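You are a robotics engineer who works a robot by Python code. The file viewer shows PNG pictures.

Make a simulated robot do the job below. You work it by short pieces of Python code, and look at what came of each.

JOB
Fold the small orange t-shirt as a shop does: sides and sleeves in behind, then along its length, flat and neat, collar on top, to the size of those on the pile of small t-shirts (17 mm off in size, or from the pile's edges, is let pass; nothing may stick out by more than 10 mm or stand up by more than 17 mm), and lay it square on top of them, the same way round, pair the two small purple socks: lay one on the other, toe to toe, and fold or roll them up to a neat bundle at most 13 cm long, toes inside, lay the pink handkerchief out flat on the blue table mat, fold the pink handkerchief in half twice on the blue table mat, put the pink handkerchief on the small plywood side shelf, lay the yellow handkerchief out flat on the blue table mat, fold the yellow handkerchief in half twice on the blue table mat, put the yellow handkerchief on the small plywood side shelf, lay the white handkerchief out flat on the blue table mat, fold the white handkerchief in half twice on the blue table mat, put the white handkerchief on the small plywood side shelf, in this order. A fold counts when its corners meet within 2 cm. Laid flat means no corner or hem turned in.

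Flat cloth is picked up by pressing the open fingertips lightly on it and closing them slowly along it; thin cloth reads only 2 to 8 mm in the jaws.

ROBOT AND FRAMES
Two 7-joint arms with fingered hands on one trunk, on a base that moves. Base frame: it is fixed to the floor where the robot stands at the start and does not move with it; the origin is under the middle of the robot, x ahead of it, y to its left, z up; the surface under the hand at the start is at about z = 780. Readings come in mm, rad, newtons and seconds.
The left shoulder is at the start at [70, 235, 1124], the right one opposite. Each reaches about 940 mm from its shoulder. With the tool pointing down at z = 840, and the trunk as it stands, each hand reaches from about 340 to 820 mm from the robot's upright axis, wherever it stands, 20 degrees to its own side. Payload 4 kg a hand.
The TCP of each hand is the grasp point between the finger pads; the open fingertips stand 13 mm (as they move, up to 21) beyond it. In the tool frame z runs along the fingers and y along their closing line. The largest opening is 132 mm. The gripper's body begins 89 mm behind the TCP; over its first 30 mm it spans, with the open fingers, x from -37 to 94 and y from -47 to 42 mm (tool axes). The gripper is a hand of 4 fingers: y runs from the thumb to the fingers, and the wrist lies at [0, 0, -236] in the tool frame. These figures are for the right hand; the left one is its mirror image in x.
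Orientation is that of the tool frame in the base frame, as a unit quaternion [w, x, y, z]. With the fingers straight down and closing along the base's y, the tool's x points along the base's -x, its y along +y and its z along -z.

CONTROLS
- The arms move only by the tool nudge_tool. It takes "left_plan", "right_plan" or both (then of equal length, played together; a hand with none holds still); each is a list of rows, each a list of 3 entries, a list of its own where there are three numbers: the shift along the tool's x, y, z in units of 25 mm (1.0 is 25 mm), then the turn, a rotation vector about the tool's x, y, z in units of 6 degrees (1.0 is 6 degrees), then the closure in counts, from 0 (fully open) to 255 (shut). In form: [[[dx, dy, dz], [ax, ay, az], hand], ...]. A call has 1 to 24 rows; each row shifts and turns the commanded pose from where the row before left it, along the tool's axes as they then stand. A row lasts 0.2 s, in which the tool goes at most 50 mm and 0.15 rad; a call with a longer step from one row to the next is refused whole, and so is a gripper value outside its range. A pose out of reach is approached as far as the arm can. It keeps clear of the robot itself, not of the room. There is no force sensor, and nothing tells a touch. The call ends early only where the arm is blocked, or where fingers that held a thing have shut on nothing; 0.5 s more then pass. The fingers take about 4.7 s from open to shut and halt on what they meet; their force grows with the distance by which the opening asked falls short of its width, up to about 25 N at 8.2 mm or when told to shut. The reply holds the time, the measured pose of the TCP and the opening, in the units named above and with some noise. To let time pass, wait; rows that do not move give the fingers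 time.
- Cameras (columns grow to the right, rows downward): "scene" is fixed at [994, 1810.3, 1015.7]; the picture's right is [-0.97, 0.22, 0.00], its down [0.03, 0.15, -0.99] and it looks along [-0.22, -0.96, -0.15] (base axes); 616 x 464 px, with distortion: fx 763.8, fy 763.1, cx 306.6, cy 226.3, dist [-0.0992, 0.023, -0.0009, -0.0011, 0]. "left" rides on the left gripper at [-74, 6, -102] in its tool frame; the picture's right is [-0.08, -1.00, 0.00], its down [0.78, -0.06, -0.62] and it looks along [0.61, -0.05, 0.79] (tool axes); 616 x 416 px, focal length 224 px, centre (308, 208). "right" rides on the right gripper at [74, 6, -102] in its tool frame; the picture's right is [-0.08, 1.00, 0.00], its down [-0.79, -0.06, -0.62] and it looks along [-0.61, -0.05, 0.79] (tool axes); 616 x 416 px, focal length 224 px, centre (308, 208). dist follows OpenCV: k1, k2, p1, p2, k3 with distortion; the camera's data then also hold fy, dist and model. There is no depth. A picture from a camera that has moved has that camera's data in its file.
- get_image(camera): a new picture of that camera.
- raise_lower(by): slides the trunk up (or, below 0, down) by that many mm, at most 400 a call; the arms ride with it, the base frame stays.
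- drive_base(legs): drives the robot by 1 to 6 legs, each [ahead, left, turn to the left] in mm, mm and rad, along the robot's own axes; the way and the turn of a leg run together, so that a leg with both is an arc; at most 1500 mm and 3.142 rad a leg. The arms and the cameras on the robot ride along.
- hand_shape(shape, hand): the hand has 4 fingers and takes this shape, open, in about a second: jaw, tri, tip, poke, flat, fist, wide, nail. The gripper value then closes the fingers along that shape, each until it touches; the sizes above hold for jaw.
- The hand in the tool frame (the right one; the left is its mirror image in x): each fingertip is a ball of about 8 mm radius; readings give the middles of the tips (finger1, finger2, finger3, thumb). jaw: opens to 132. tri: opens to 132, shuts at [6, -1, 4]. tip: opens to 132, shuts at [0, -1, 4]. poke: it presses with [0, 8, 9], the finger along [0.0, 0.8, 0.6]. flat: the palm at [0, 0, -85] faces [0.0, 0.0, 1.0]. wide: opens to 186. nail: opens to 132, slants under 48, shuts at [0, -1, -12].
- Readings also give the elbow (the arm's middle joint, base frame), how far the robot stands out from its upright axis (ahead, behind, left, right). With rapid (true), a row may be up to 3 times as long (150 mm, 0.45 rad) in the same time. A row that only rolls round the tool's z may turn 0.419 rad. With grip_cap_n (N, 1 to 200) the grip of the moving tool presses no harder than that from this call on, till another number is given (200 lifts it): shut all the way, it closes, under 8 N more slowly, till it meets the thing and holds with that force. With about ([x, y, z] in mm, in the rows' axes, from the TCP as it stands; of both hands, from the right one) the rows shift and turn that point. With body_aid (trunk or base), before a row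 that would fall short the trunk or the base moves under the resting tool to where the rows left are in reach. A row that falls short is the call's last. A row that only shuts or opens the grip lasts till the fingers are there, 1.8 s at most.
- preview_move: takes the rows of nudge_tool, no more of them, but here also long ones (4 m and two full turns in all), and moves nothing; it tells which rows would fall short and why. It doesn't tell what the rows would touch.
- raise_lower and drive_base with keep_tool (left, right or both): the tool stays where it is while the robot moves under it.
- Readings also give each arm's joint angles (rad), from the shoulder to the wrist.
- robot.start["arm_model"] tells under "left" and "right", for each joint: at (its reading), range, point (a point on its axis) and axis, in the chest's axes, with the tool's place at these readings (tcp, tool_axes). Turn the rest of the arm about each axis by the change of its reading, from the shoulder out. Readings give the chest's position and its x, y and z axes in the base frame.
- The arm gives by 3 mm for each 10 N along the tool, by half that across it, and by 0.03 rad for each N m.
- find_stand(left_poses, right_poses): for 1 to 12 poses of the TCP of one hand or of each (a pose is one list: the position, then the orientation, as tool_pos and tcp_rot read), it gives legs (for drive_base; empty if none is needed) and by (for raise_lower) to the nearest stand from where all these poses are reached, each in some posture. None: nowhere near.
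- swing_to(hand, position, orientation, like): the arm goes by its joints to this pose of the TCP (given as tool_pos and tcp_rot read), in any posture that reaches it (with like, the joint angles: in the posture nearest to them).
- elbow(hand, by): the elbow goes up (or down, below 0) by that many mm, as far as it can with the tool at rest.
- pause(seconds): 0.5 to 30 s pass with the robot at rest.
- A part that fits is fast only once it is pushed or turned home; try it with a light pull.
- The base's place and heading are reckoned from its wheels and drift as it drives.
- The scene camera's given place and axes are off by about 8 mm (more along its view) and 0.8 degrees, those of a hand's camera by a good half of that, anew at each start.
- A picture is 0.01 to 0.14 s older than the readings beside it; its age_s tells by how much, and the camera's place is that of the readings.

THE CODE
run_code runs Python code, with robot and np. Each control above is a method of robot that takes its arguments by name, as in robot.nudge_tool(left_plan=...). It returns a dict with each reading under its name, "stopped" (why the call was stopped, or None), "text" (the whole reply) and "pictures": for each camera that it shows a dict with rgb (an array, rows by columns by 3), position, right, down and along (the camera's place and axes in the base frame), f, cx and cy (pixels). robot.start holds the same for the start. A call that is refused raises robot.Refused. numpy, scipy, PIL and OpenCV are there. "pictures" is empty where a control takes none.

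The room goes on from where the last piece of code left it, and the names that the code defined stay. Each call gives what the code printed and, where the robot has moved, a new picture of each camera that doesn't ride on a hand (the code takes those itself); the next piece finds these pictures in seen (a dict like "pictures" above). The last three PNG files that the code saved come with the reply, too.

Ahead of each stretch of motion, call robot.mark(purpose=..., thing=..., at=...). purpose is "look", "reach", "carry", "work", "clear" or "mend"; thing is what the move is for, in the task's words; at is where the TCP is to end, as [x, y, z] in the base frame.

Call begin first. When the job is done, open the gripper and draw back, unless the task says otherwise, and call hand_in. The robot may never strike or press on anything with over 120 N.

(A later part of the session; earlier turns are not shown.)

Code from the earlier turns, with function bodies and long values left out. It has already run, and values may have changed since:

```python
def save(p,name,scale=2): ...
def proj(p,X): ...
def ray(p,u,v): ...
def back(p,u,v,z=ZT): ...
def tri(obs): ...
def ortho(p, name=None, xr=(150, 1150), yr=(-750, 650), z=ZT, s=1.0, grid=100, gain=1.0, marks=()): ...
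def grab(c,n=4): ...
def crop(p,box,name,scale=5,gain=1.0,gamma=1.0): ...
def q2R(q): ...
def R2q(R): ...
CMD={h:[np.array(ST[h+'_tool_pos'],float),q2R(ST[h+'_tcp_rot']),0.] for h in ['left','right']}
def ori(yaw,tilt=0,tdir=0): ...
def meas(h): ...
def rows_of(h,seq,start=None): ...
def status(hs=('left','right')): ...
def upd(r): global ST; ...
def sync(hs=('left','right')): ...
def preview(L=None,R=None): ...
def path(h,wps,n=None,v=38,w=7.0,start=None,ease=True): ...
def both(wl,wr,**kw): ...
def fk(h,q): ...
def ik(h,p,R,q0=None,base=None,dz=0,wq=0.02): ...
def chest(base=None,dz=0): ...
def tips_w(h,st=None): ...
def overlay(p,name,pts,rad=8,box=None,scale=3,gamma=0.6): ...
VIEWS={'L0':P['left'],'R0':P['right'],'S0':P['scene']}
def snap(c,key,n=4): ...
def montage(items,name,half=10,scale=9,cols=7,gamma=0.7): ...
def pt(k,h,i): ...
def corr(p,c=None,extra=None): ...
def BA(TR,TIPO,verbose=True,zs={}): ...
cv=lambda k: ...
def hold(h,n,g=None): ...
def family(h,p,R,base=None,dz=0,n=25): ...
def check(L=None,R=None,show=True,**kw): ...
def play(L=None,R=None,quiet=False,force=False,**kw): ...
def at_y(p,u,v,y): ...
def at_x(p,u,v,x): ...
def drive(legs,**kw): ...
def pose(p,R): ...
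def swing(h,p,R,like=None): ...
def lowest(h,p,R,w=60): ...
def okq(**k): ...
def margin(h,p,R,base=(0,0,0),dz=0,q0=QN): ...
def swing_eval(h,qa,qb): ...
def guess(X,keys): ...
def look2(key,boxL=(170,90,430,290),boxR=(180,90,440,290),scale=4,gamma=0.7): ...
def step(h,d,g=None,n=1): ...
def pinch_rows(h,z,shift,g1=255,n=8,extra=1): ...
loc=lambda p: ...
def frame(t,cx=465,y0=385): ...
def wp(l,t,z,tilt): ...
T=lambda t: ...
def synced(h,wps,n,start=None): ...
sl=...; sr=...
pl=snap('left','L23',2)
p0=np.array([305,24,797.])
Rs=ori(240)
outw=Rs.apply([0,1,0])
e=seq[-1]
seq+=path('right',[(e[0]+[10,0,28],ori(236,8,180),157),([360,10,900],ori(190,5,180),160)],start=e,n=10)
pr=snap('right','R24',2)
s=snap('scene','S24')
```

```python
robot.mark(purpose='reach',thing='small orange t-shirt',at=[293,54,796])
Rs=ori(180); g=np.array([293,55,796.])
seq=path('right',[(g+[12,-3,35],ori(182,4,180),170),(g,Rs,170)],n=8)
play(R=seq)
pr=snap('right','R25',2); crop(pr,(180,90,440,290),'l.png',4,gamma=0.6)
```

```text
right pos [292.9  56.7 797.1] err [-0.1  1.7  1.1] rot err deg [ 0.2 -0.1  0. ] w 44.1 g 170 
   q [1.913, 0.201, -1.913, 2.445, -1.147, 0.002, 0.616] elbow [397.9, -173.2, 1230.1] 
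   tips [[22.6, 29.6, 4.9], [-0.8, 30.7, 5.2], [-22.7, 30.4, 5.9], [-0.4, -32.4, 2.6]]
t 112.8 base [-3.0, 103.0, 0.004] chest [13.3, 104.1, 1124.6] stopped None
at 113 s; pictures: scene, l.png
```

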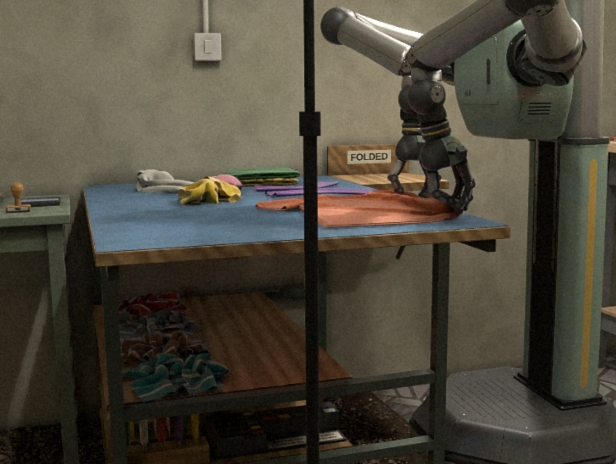

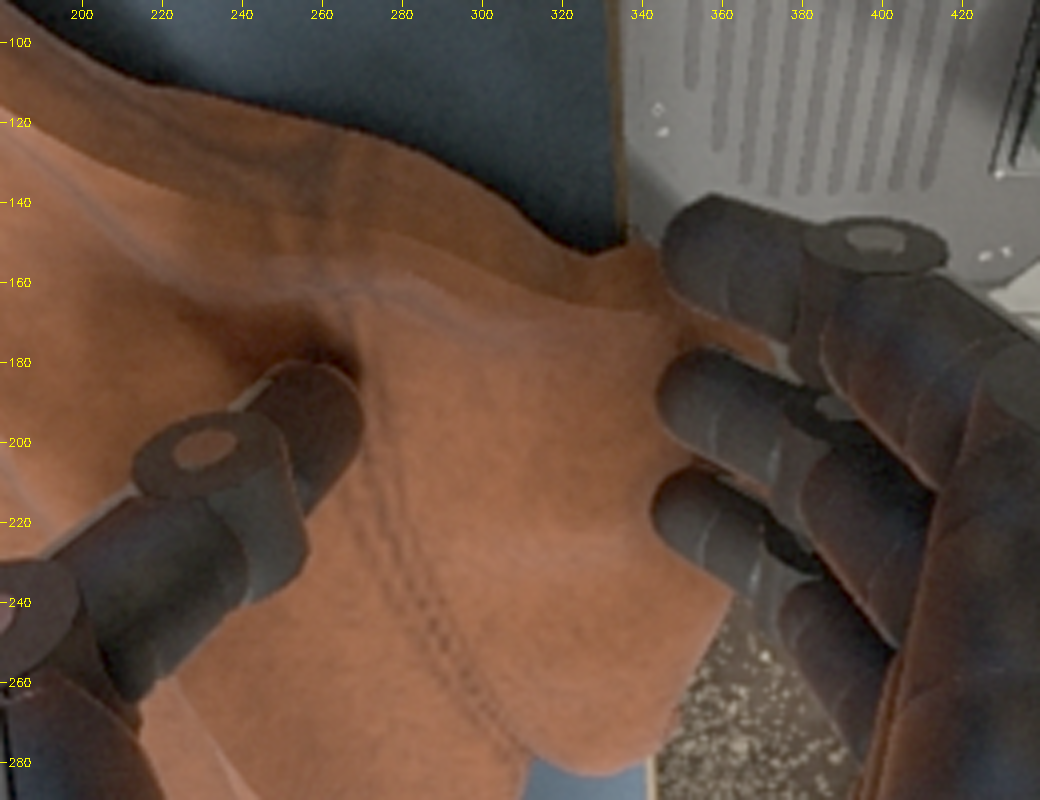

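```python
robot.mark(purpose='work',thing='small orange t-shirt',at=[311,55,796])
play(R=pinch_rows('right',795.7,[18,0,0],n=9))
pr=snap('right','R26',2); crop(pr,(140,40,460,300),'r.png',4,gamma=0.6); s=snap('scene','S26'); crop(s,(230,150,480,250),'s.png',6,gamma=0.8)
```

```text
right pos [308.8  55.7 797.6] err [-2.2  0.7  1.9] rot err deg [0.2 0.5 0.2] w 5.2 g 255.0 
   q [1.913, 0.234, -1.923, 2.398, -1.145, 0.03, 0.539] elbow [397.1, -185.0, 1229.1] 
   tips [[23.8, -1.8, 0.2], [0.6, 14.6, 4.8], [-22.9, 1.2, 1.4], [-0.4, -0.7, -3.0]]
t 115.3 base [-3.0, 103.0, 0.004] chest [12.5, 104.0, 1124.6] stopped None
at 119 s; pictures: scene, r.png, s.png
```

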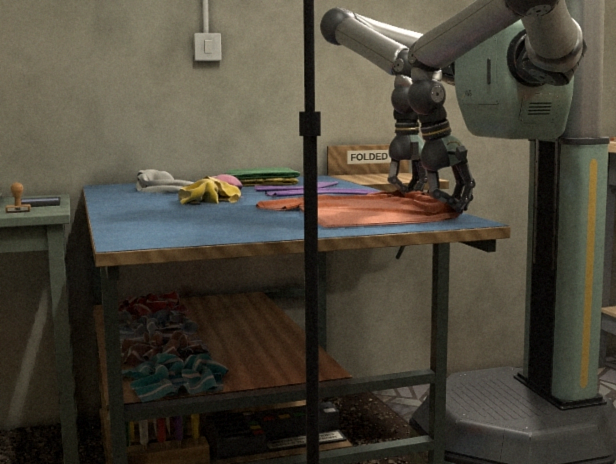

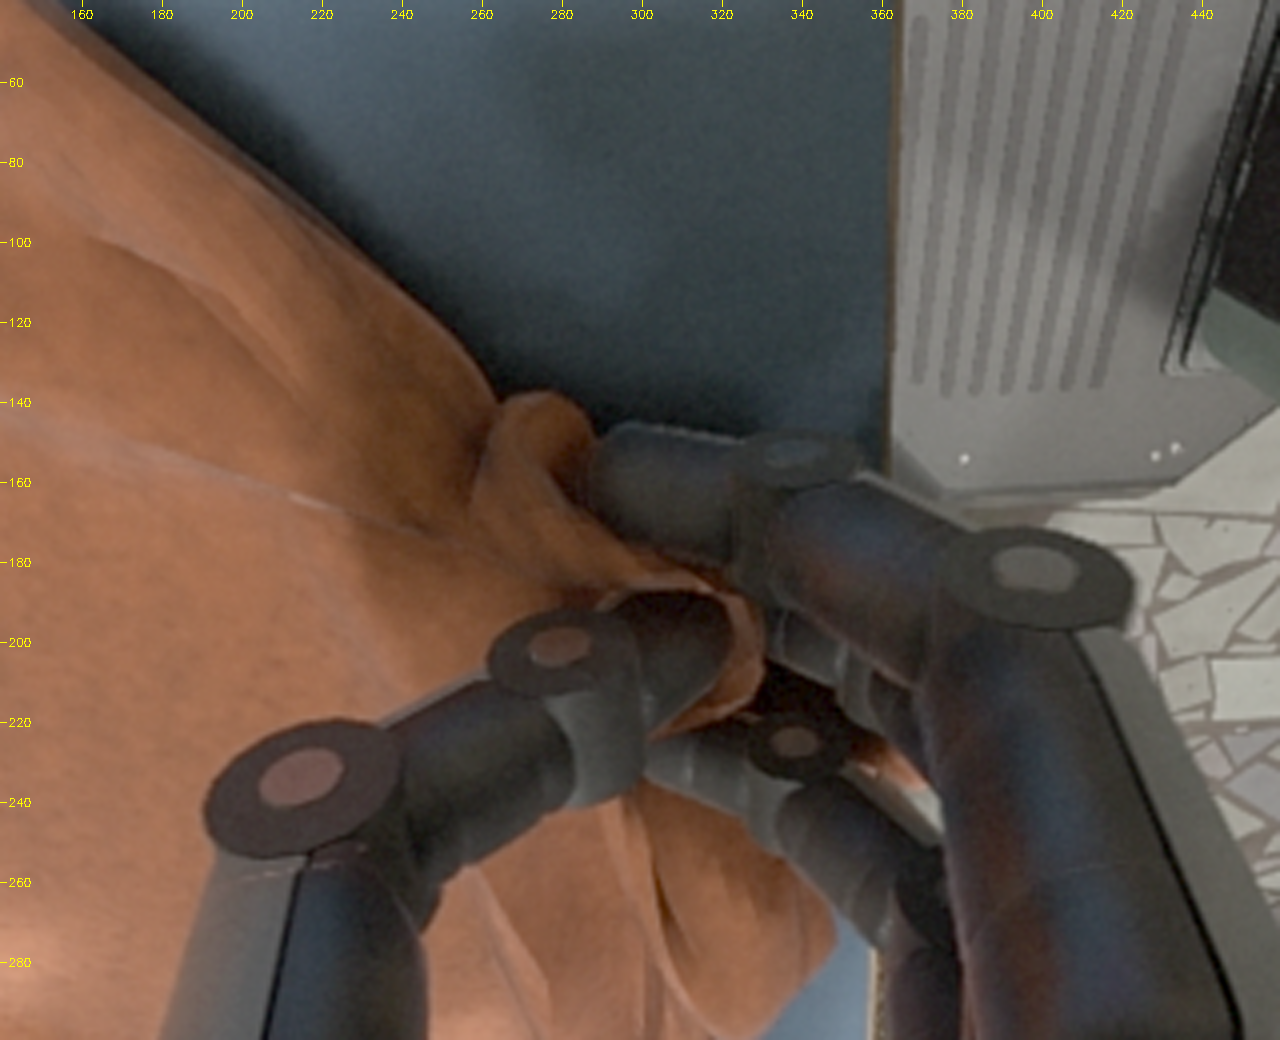

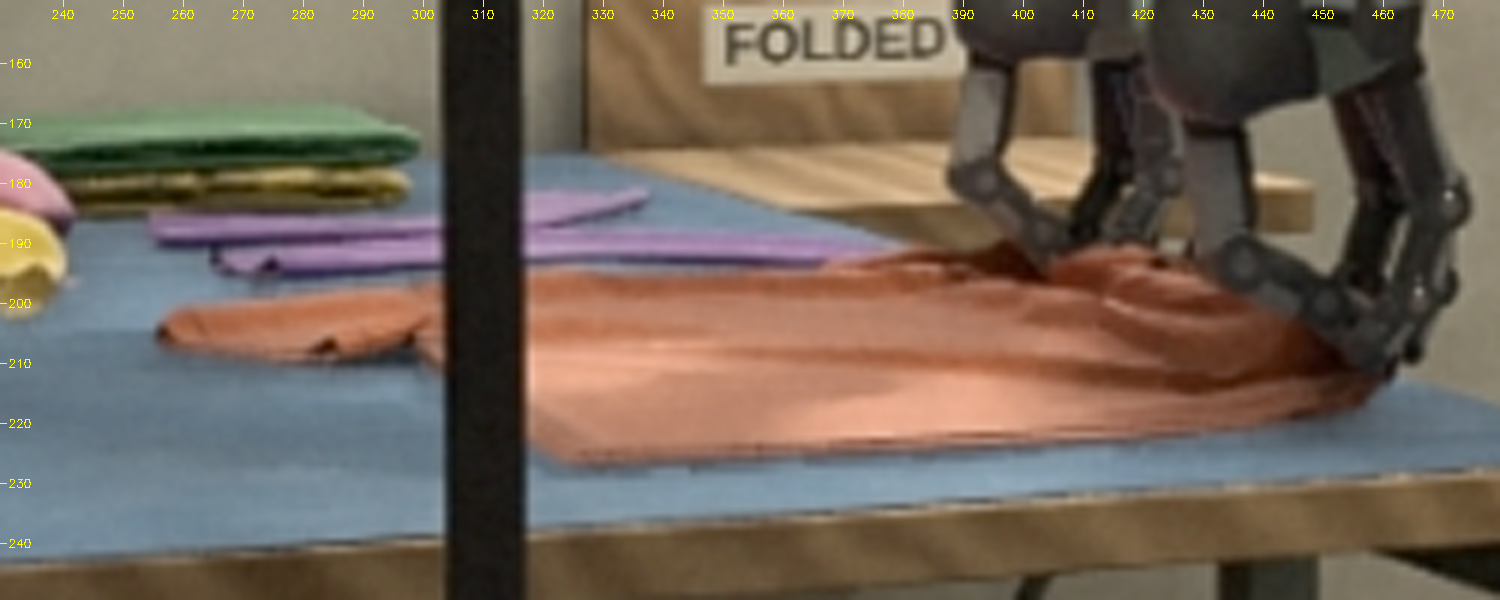

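```python
wl=[([312,366,817],T(14),255),([327,366,826],T(14),255),([347,366,832],T(18),255),([366,366,826],T(28),255),([380,366,813],T(36),255)]
wr=[([304,42,815],T(10),255),([322,38,826],T(14),255),([344,38,832],T(18),255),([364,38,826],T(28),255),([378,38,813],T(36),255)]
sl=synced('left',wl,14); sr=synced('right',wr,14)
robot.mark(purpose='work',thing='small orange t-shirt',at=[380,366,813])
play(L=sl,R=sr)
pl=snap('left','L27',2); pr=snap('right','R27',2); save(pl,'l.png'); save(pr,'r.png'); s=snap('scene','S27'); crop(s,(230,150,480,250),'s.png',6,gamma=0.8)
```

```text
left pos [380.3 366.2 812.9] err [ 0.3  0.2 -0.1] rot err deg [-0.1 -0.2 -0.1] w 0.0 g 255 
   q [1.986, 0.634, -2.321, 1.833, -1.351, 0.737, -0.602] elbow [346.2, 524.9, 1221.8] 
   tips [[-22.6, -5.9, 0.7], [1.0, 15.7, 7.6], [23.4, -5.1, 0.3], [1.1, 2.6, -1.7]]
right pos [378.7  38.9 812.9] err [ 0.7  0.9 -0.1] rot err deg [ 0.1 -0.   0.1] w 0.0 g 255 
   q [1.847, 0.257, -2.07, 1.724, -1.211, 0.81, -0.178] elbow [403.1, -194.1, 1201.9] 
   tips [[23.2, -4.3, -1.6], [0.3, 14.6, 6.5], [-23.3, -3.2, -0.8], [0.0, 1.5, -2.7]]
t 122.8 base [-3.0, 103.0, 0.004] chest [14.6, 103.8, 1124.3] stopped None
at 123 s; pictures: scene, l.png, r.png, s.png
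```

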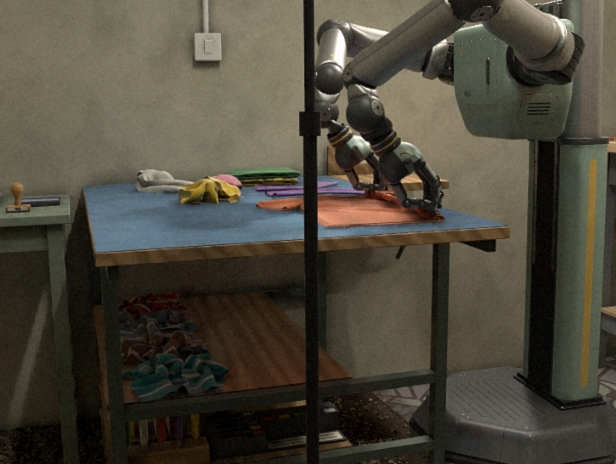

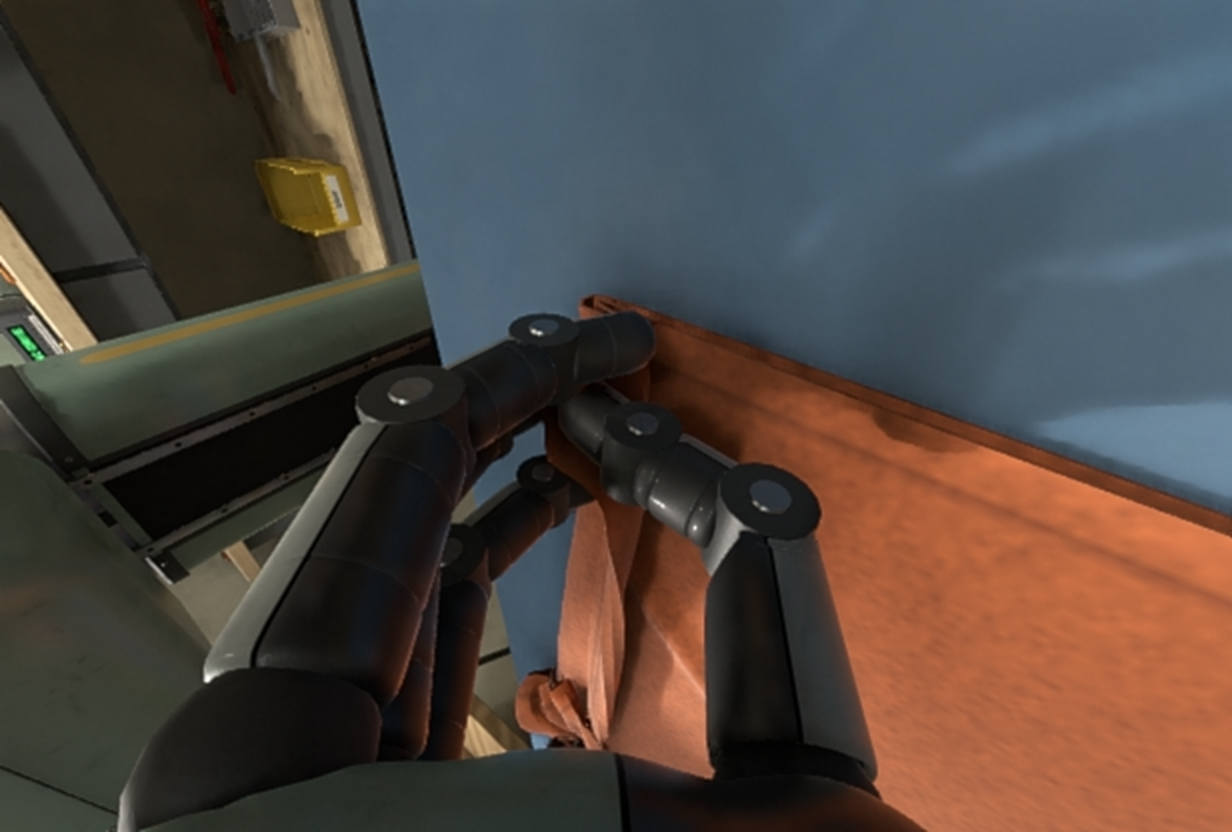

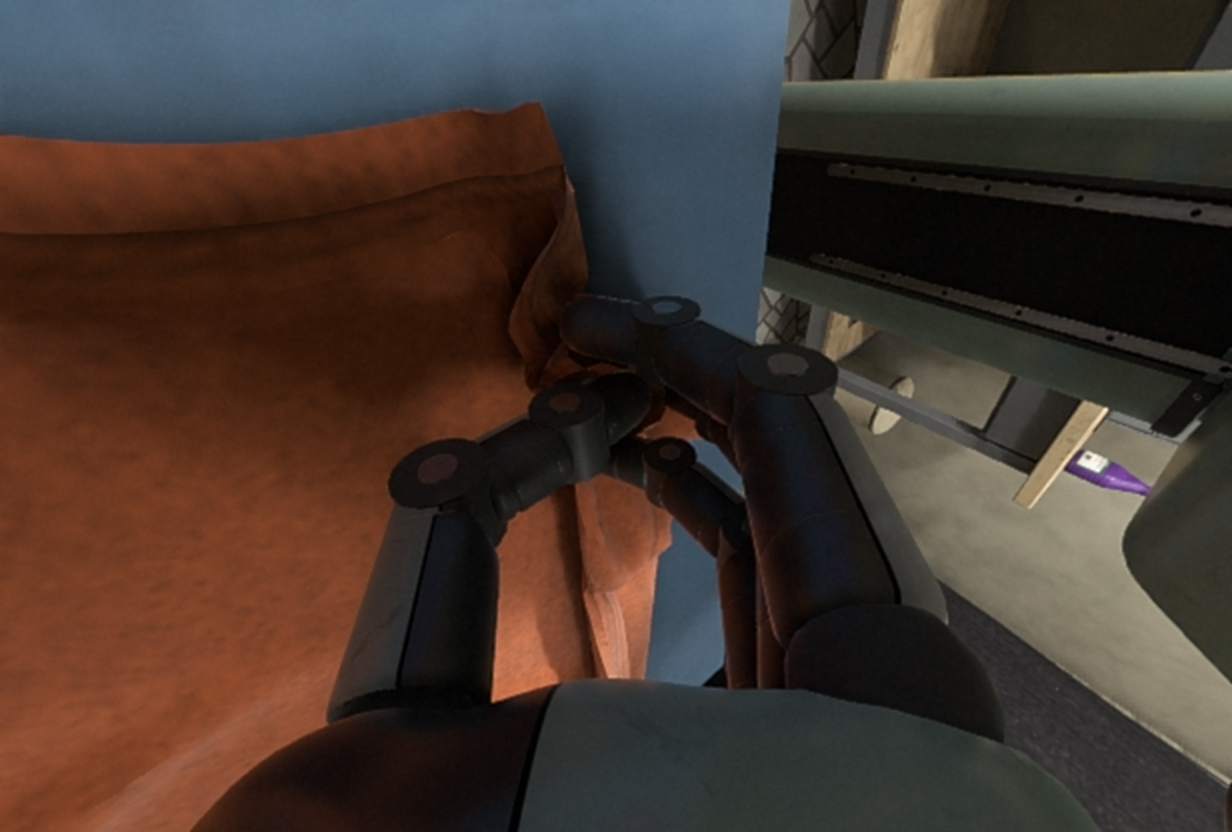

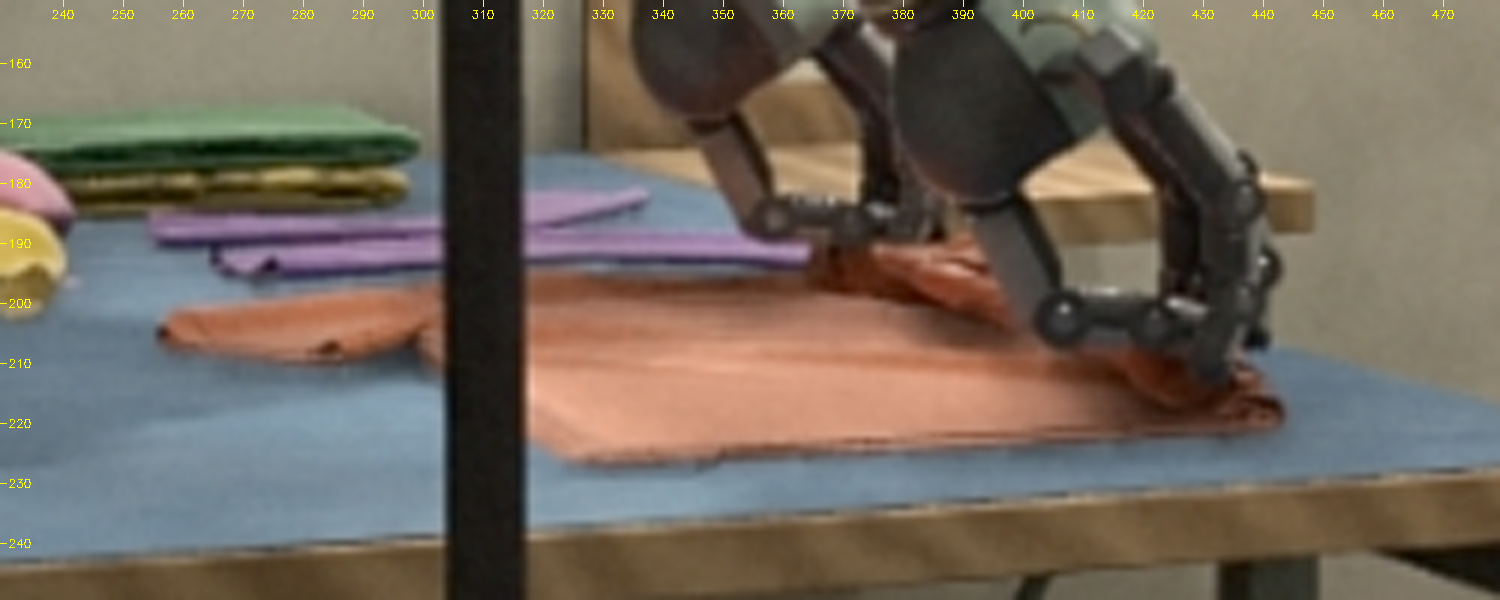

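```python
ortho(cv('L27'),'b.png',z=792,xr=(260,560),yr=(-130,450),s=2.2,grid=50)
ortho(cv('R27'),'c.png',z=792,xr=(260,560),yr=(-130,350),s=2.6,grid=50,gain=1.4)
print(tri([(cv('S27'),443.5,218),(cv('L27'),290,151)]), back(cv('S27'),323,226,785))
```

```text
(array([353.6, 383.4, 788.8]), [array([ 0.2, -0.1]), array([0.7, 0.3])]) [610.9 386.  785. ]
at 123 s; pictures: b.png, c.png
```

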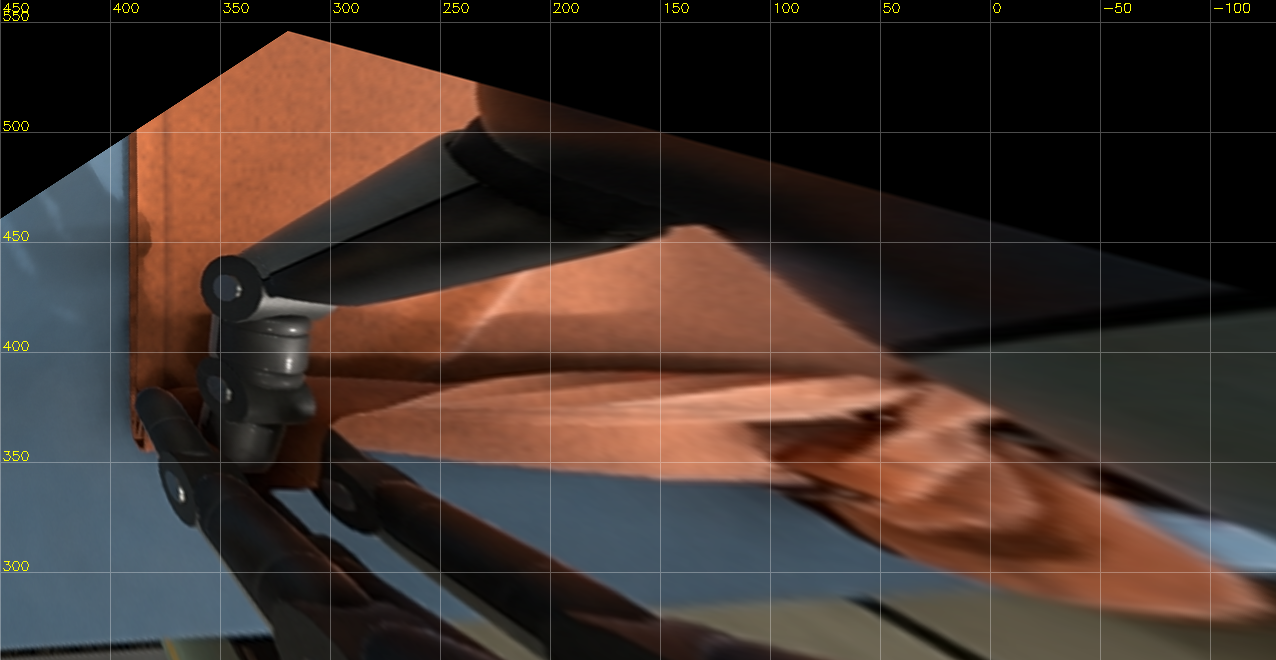

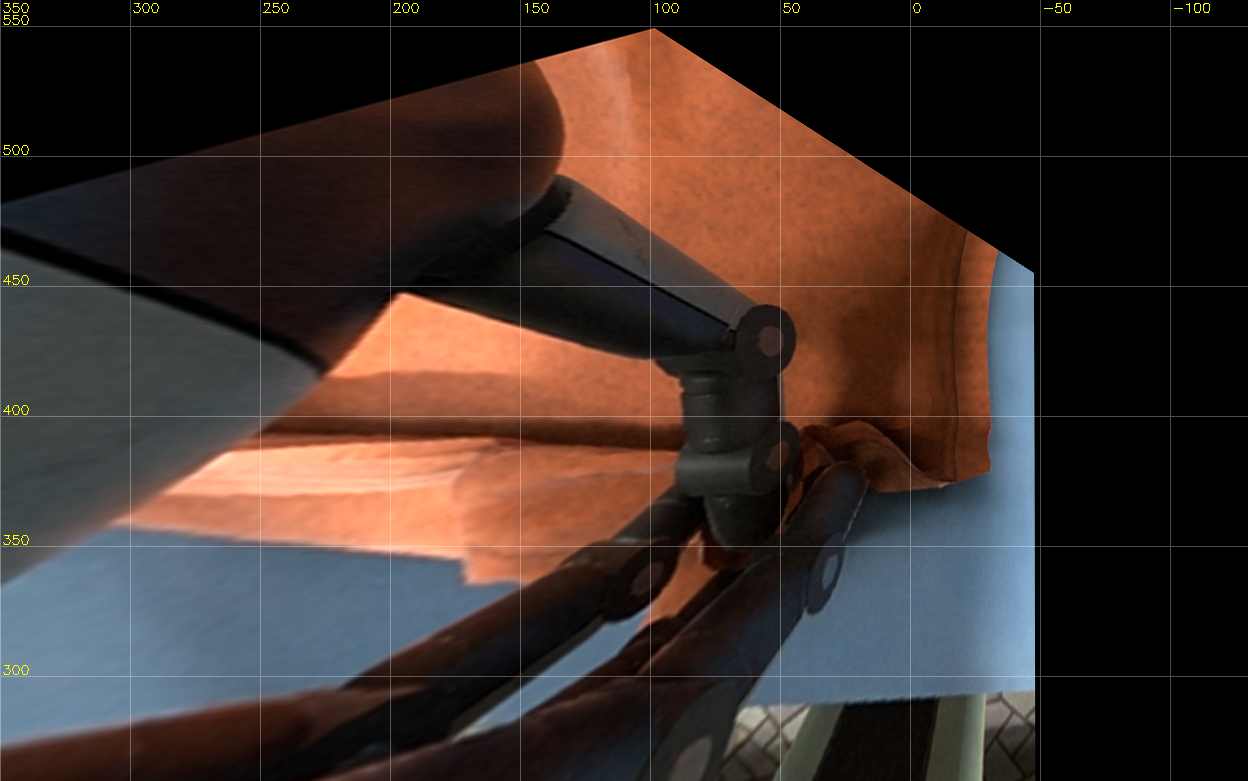

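```python
robot.mark(purpose='reach',thing='small orange t-shirt',at=[375,25,890])
p0,R0,_=CMD['right']
seq=[(p0+[1,0,2],R0,245),(p0+[2,0,4],R0,235),(p0+[3,0,6],R0,224),(p0+[4,0,8],R0,213),(p0+[6,0,10],R0,202),(p0+[8,0,12],R0,191)]
seq+=path('right',[(p0+[20,0,35],T(25),175),([375,20,890],T(3),170)],start=seq[-1],n=8)
play(R=seq)
pr=snap('right','R28',2); save(pr,'r.png'); s=snap('scene','S28'); crop(s,(230,150,480,250),'s.png',6,gamma=0.8)
ortho(cv('R28'),'c.png',z=795,xr=(240,560),yr=(-80,400),s=2.8,grid=50,gain=1.3)
```

```text
right pos [374.9  20.1 889.3] err [-0.1  0.1 -0.7] rot err deg [ 0.1 -0.  -0. ] w 42.0 g 170 
   q [2.124, 0.45, -1.874, 2.285, -1.192, 0.379, 0.255] elbow [350.1, -257.0, 1286.9] 
   tips [[23.4, 30.5, 4.8], [0.1, 30.0, 6.0], [-23.2, 30.0, 6.3], [0.1, -30.9, 4.4]]
t 126.0 base [-3.0, 103.0, 0.004] chest [13.9, 103.4, 1125.2] stopped None
at 126 s; pictures: scene, r.png, s.png, c.png
```

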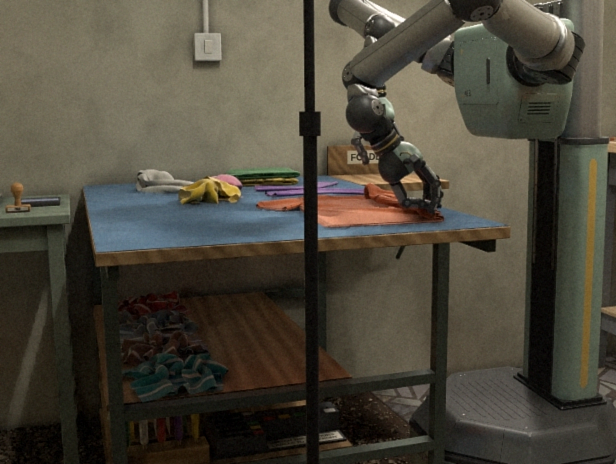

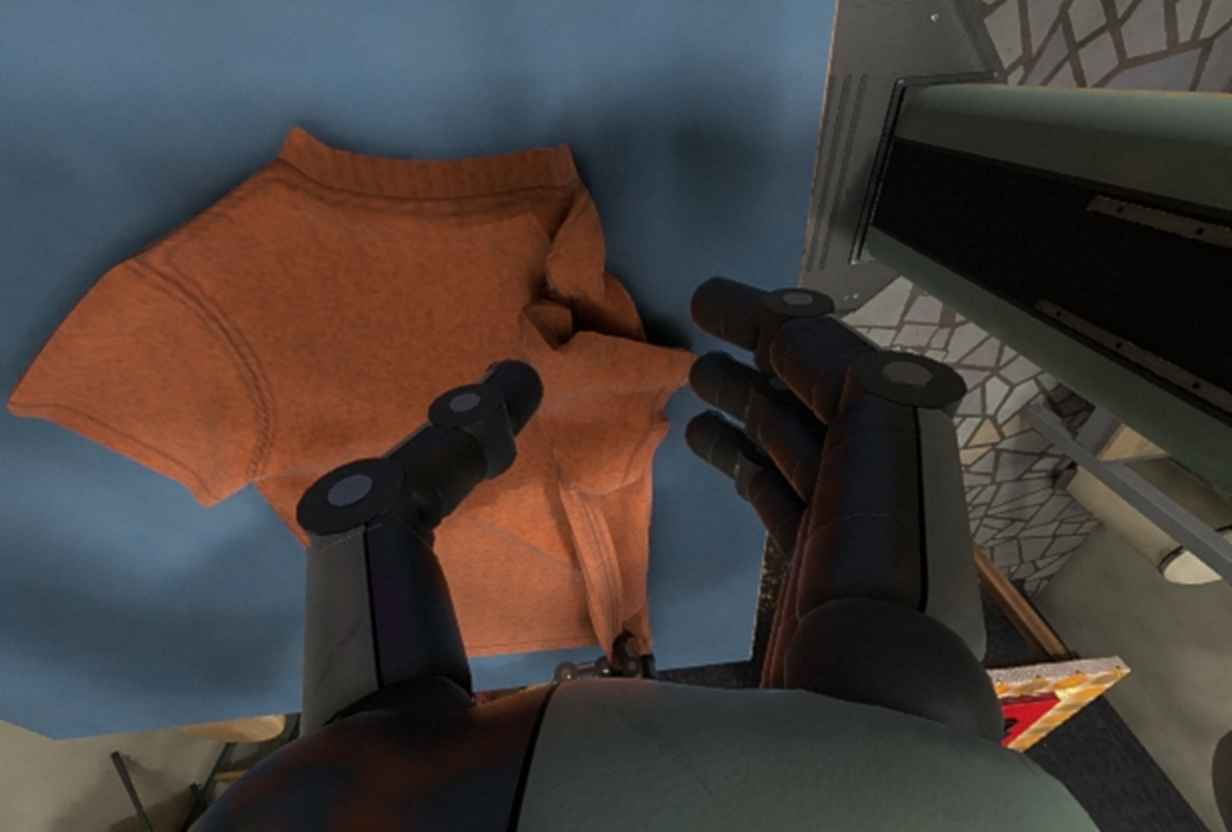

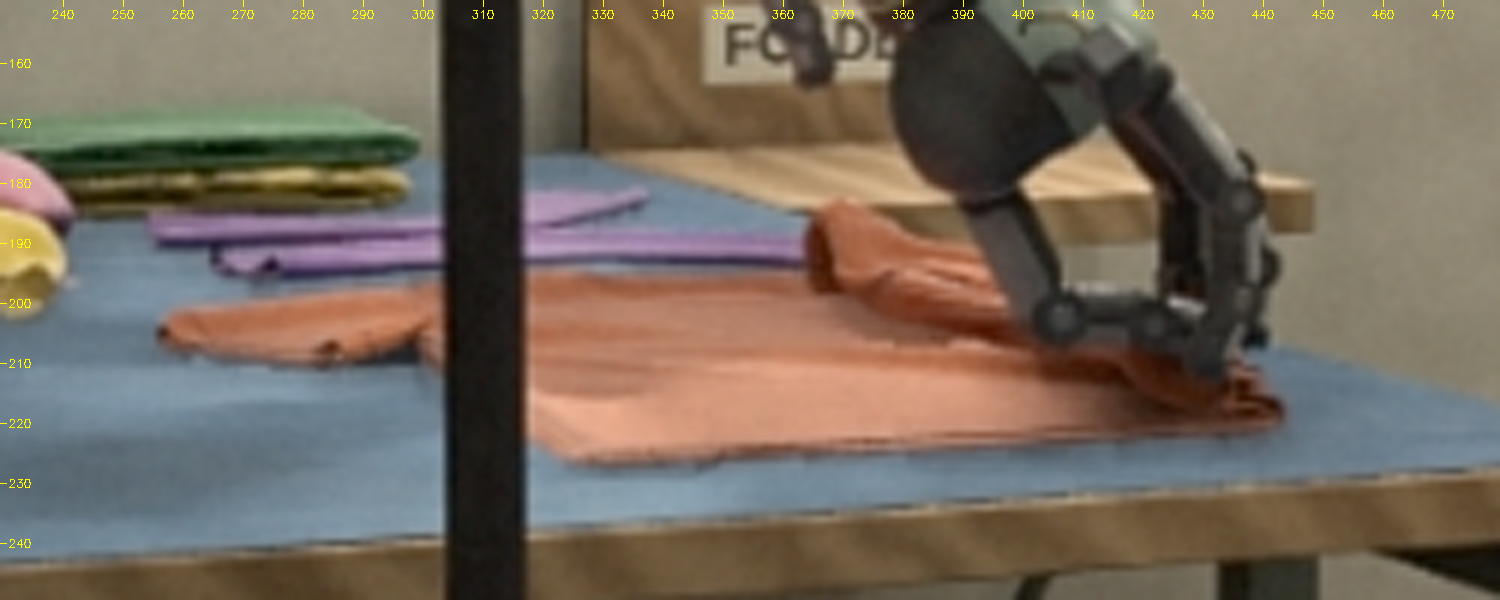

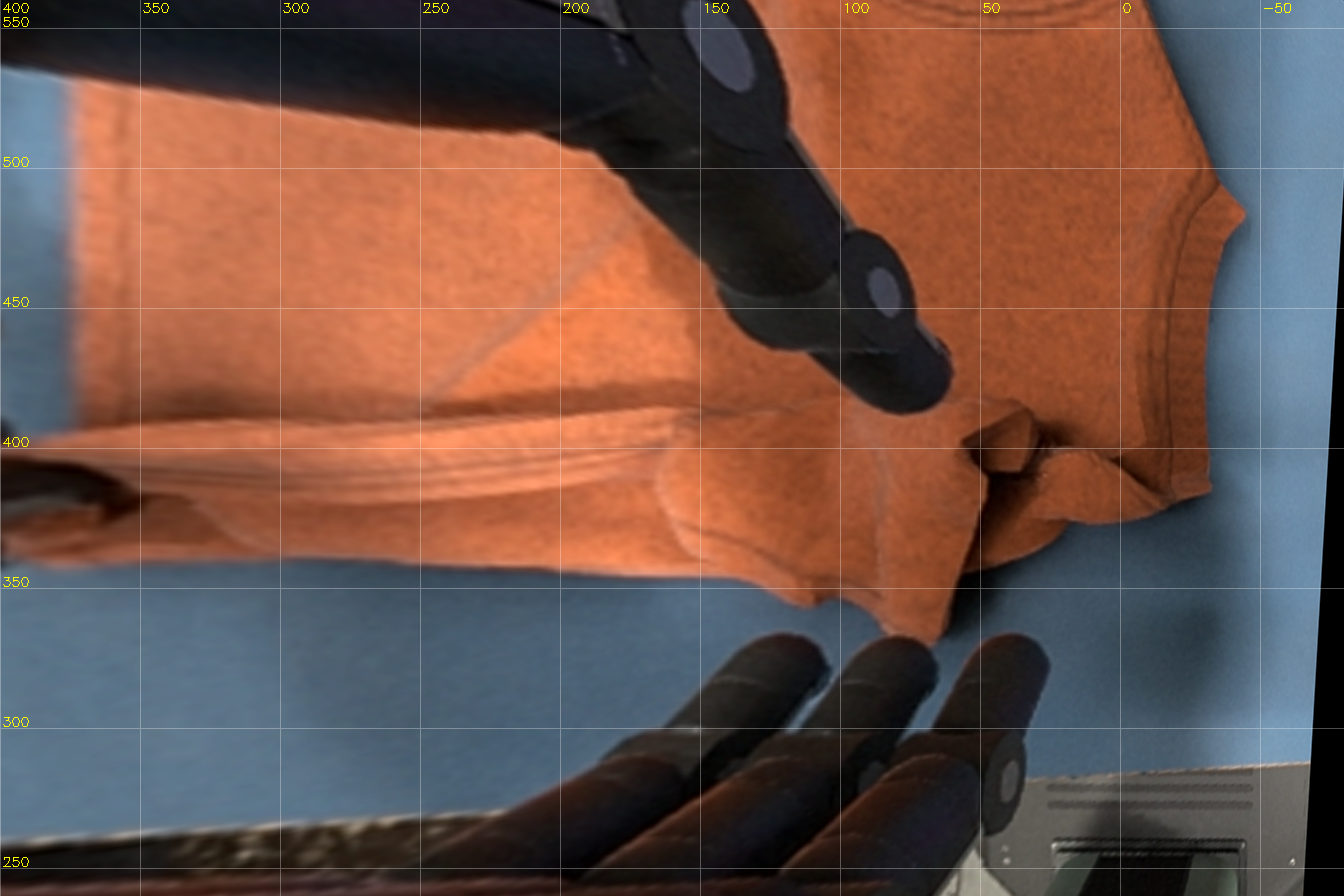

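```python
pl=snap('left','L28',4); crop(pl,(230,300,340,390),'l.png',10,gamma=0.8); crop(VIEWS['R28'],(250,120,370,260),'r.png',8,gamma=0.6)
```

```text
at 126 s; pictures: l.png, r.png
```

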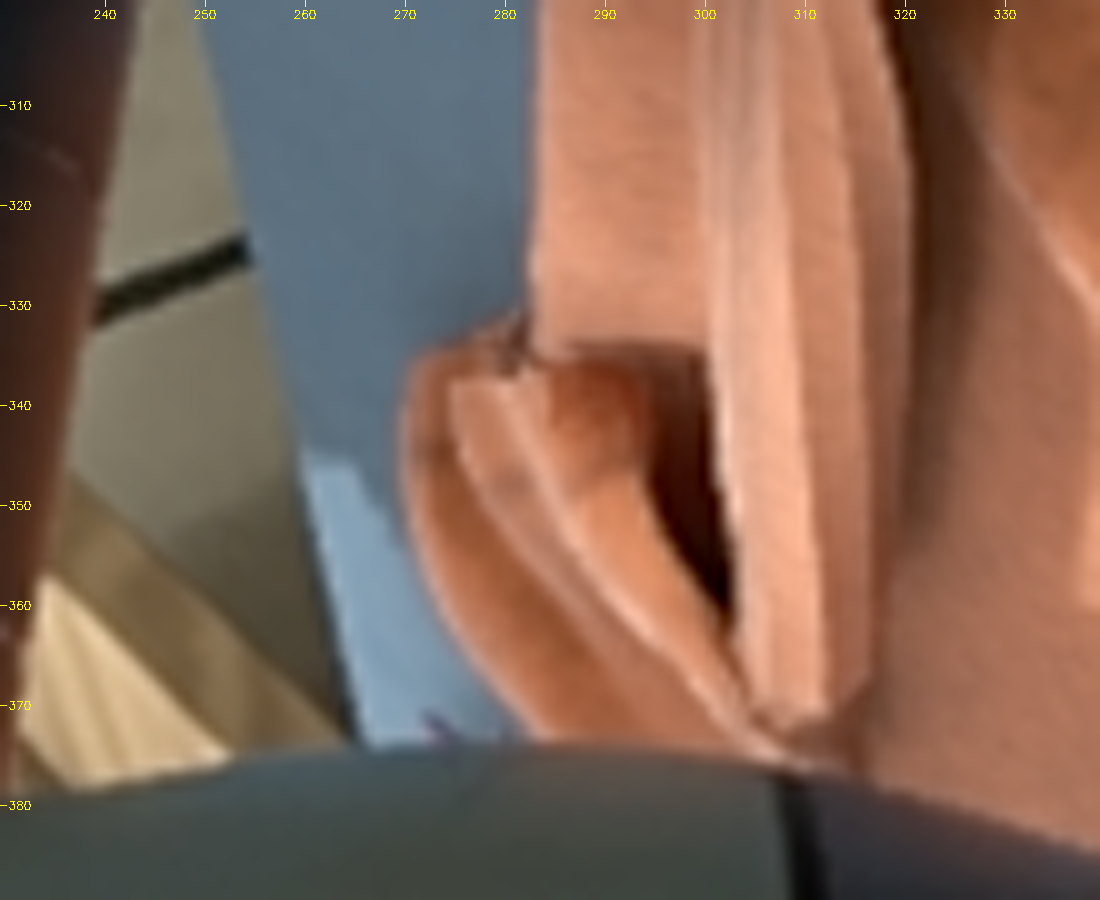

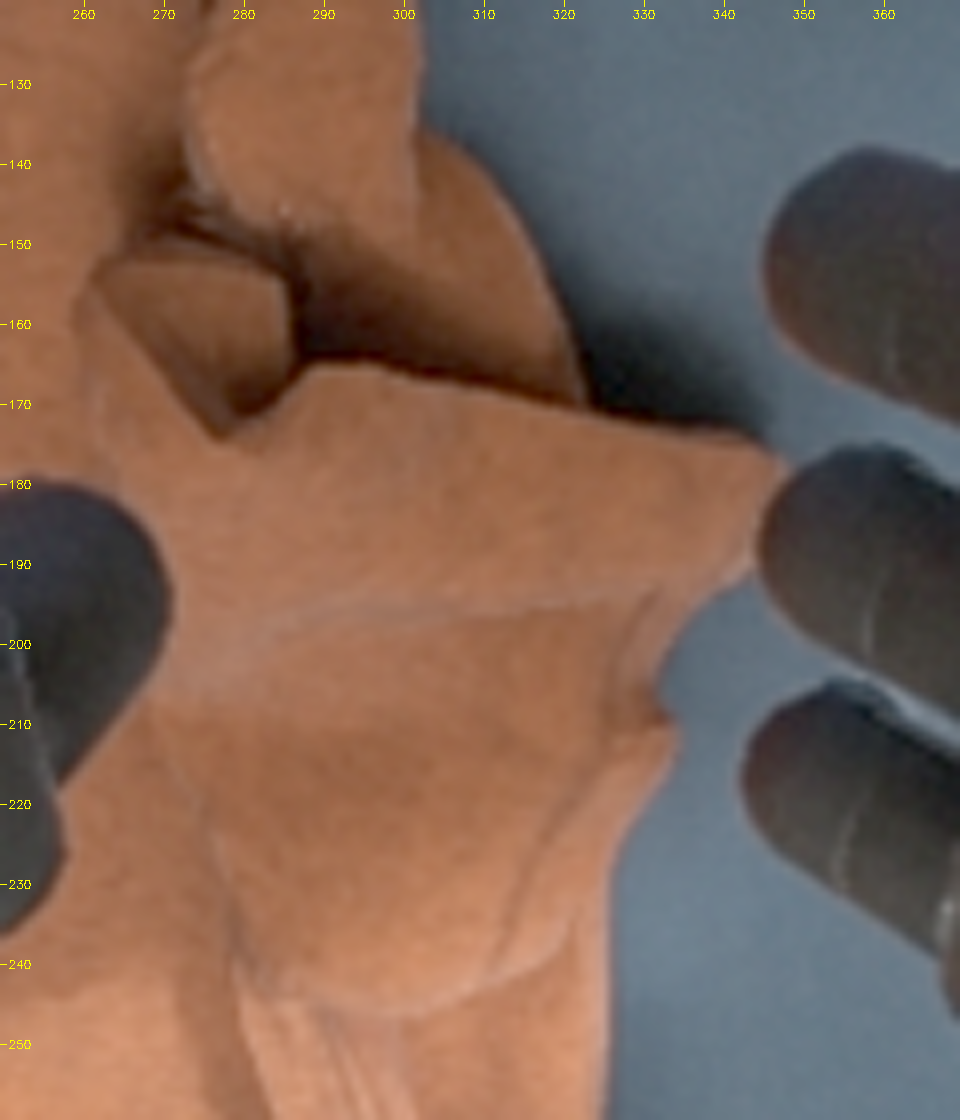

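```python
for a,b in [((350,179),(271,337)),((350,179),(275,333.5)),((333,193),(269.5,344)),((333,193),(273,356)),((334,211),(275,338)),((334,211),(280,338)),((300,196),(283,373)),((320,236),(286,347))]:
    print(a,b,*tri([(cv('R28'),*a),(cv('L28'),*b)]))
```

```text
(350, 179) (271, 337) [326.8  70.3 792.8] [array([-0.2, -0.1]), array([-0.1, -0.1])]
(350, 179) (275, 333.5) [327.2  73.3 786.7] [array([-1.9, -0.5]), array([-1.2, -0.5])]
(333, 193) (269.5, 344) [340.8  81.7 803. ] [array([5. , 1.3]), array([3.3, 1.7])]
(333, 193) (273, 356) [347.7  74.  810.9] [array([-0.4, -0.1]), array([-0.2, -0.1])]
(334, 211) (275, 338) [343.9 106.5 800.2] [array([0.5, 0.1]), array([0.4, 0.2])]
(334, 211) (280, 338) [346.6 107.8 797.1] [array([-2.2, -0.5]), array([-1.7, -0.8])]
(300, 196) (283, 373) [376.7  71.1 816.9] [array([4.1, 0.4]), array([2.4, 2. ])]
(320, 236) (286, 347) [365.7 134.6 808.5] [array([-3. , -0.6]), array([-2.6, -1.5])]
at 126 s; pictures: none, as the robot has not moved
```

```python
robot.mark(purpose='reach',thing='small orange t-shirt',at=[341,90,813])
Rk=ori(90,35,90)
seq=path('right',[([345,40,845],ori(100,28,90),188),([340,52,813.5],Rk,188)],n=16)
seq+=path('right',[([340,90,813.5],Rk,188)],start=seq[-1],n=5)
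play(R=seq)
pr=snap('right','R29',2); crop(pr,(140,40,460,300),'r.png',4,gamma=0.6); pl=snap('left','L29',3); crop(pl,(210,290,340,390),'l.png',8,gamma=0.8)
```

```text
right pos [339.6  89.5 813.5] err [-0.4 -0.5  0. ] rot err deg [ 0.2  0.  -0.1] w 35.0 g 188 
   q [1.67, 0.819, -1.897, 2.461, -0.733, -0.161, 1.51] elbow [326.9, -366.9, 1137.2] 
   tips [[23.4, 24.8, 5.1], [0.6, 25.7, 5.2], [-22.8, 24.8, 4.8], [-0.2, -26.2, 4.3]]
t 130.8 base [-3.0, 103.0, 0.004] chest [13.7, 103.1, 1121.9] stopped None
at 131 s; pictures: scene, r.png, l.png
```

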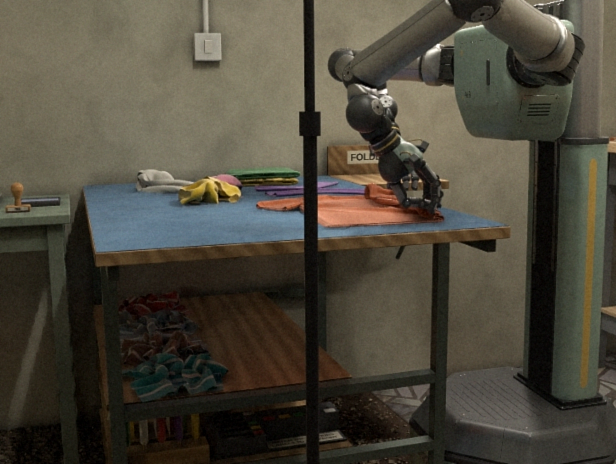

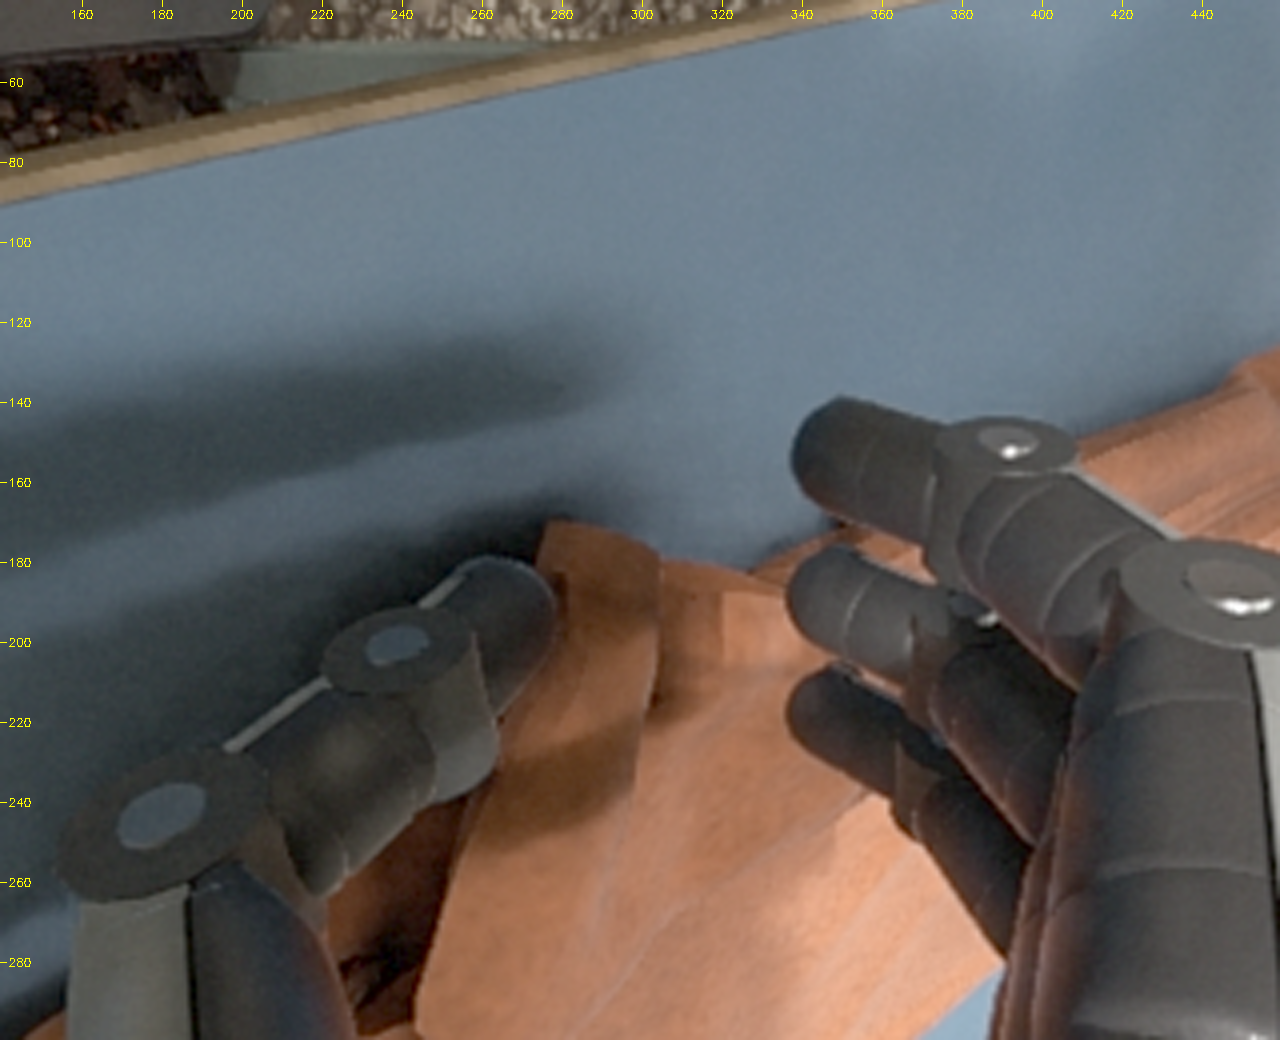

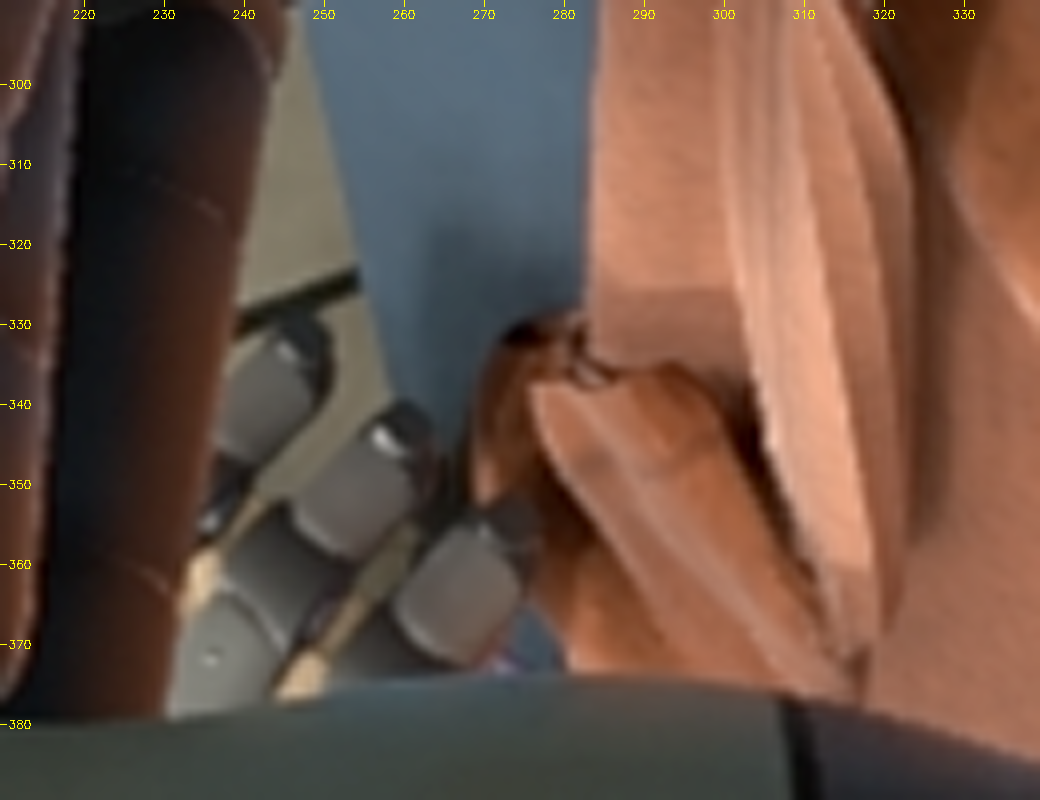

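```python
p0,R0,g0=CMD['right']
seq=[(p0+np.array([2,-9,-7.5])*(i+1)/7,R0,g0+(255-g0)*(i+1)/7) for i in range(7)]; seq.append(seq[-1])
play(R=seq)
pr=snap('right','R30',2); crop(pr,(140,40,460,300),'r.png',4,gamma=0.6)
```

```text
right pos [342.   80.2 806.2] err [ 0.  -0.8  0.2] rot err deg [ 0.2  0.  -0.1] w 0.0 g 255.0 
   q [1.655, 0.853, -1.909, 2.452, -0.728, -0.155, 1.461] elbow [318.9, -375.0, 1131.0] 
   tips [[23.3, 6.9, 4.1], [1.0, 7.6, 6.3], [-23.7, 3.2, 6.4], [-0.6, -10.3, 4.5]]
t 132.9 base [-3.0, 103.0, 0.004] chest [13.8, 103.1, 1121.9] stopped None
at 134 s; pictures: scene, r.png
```

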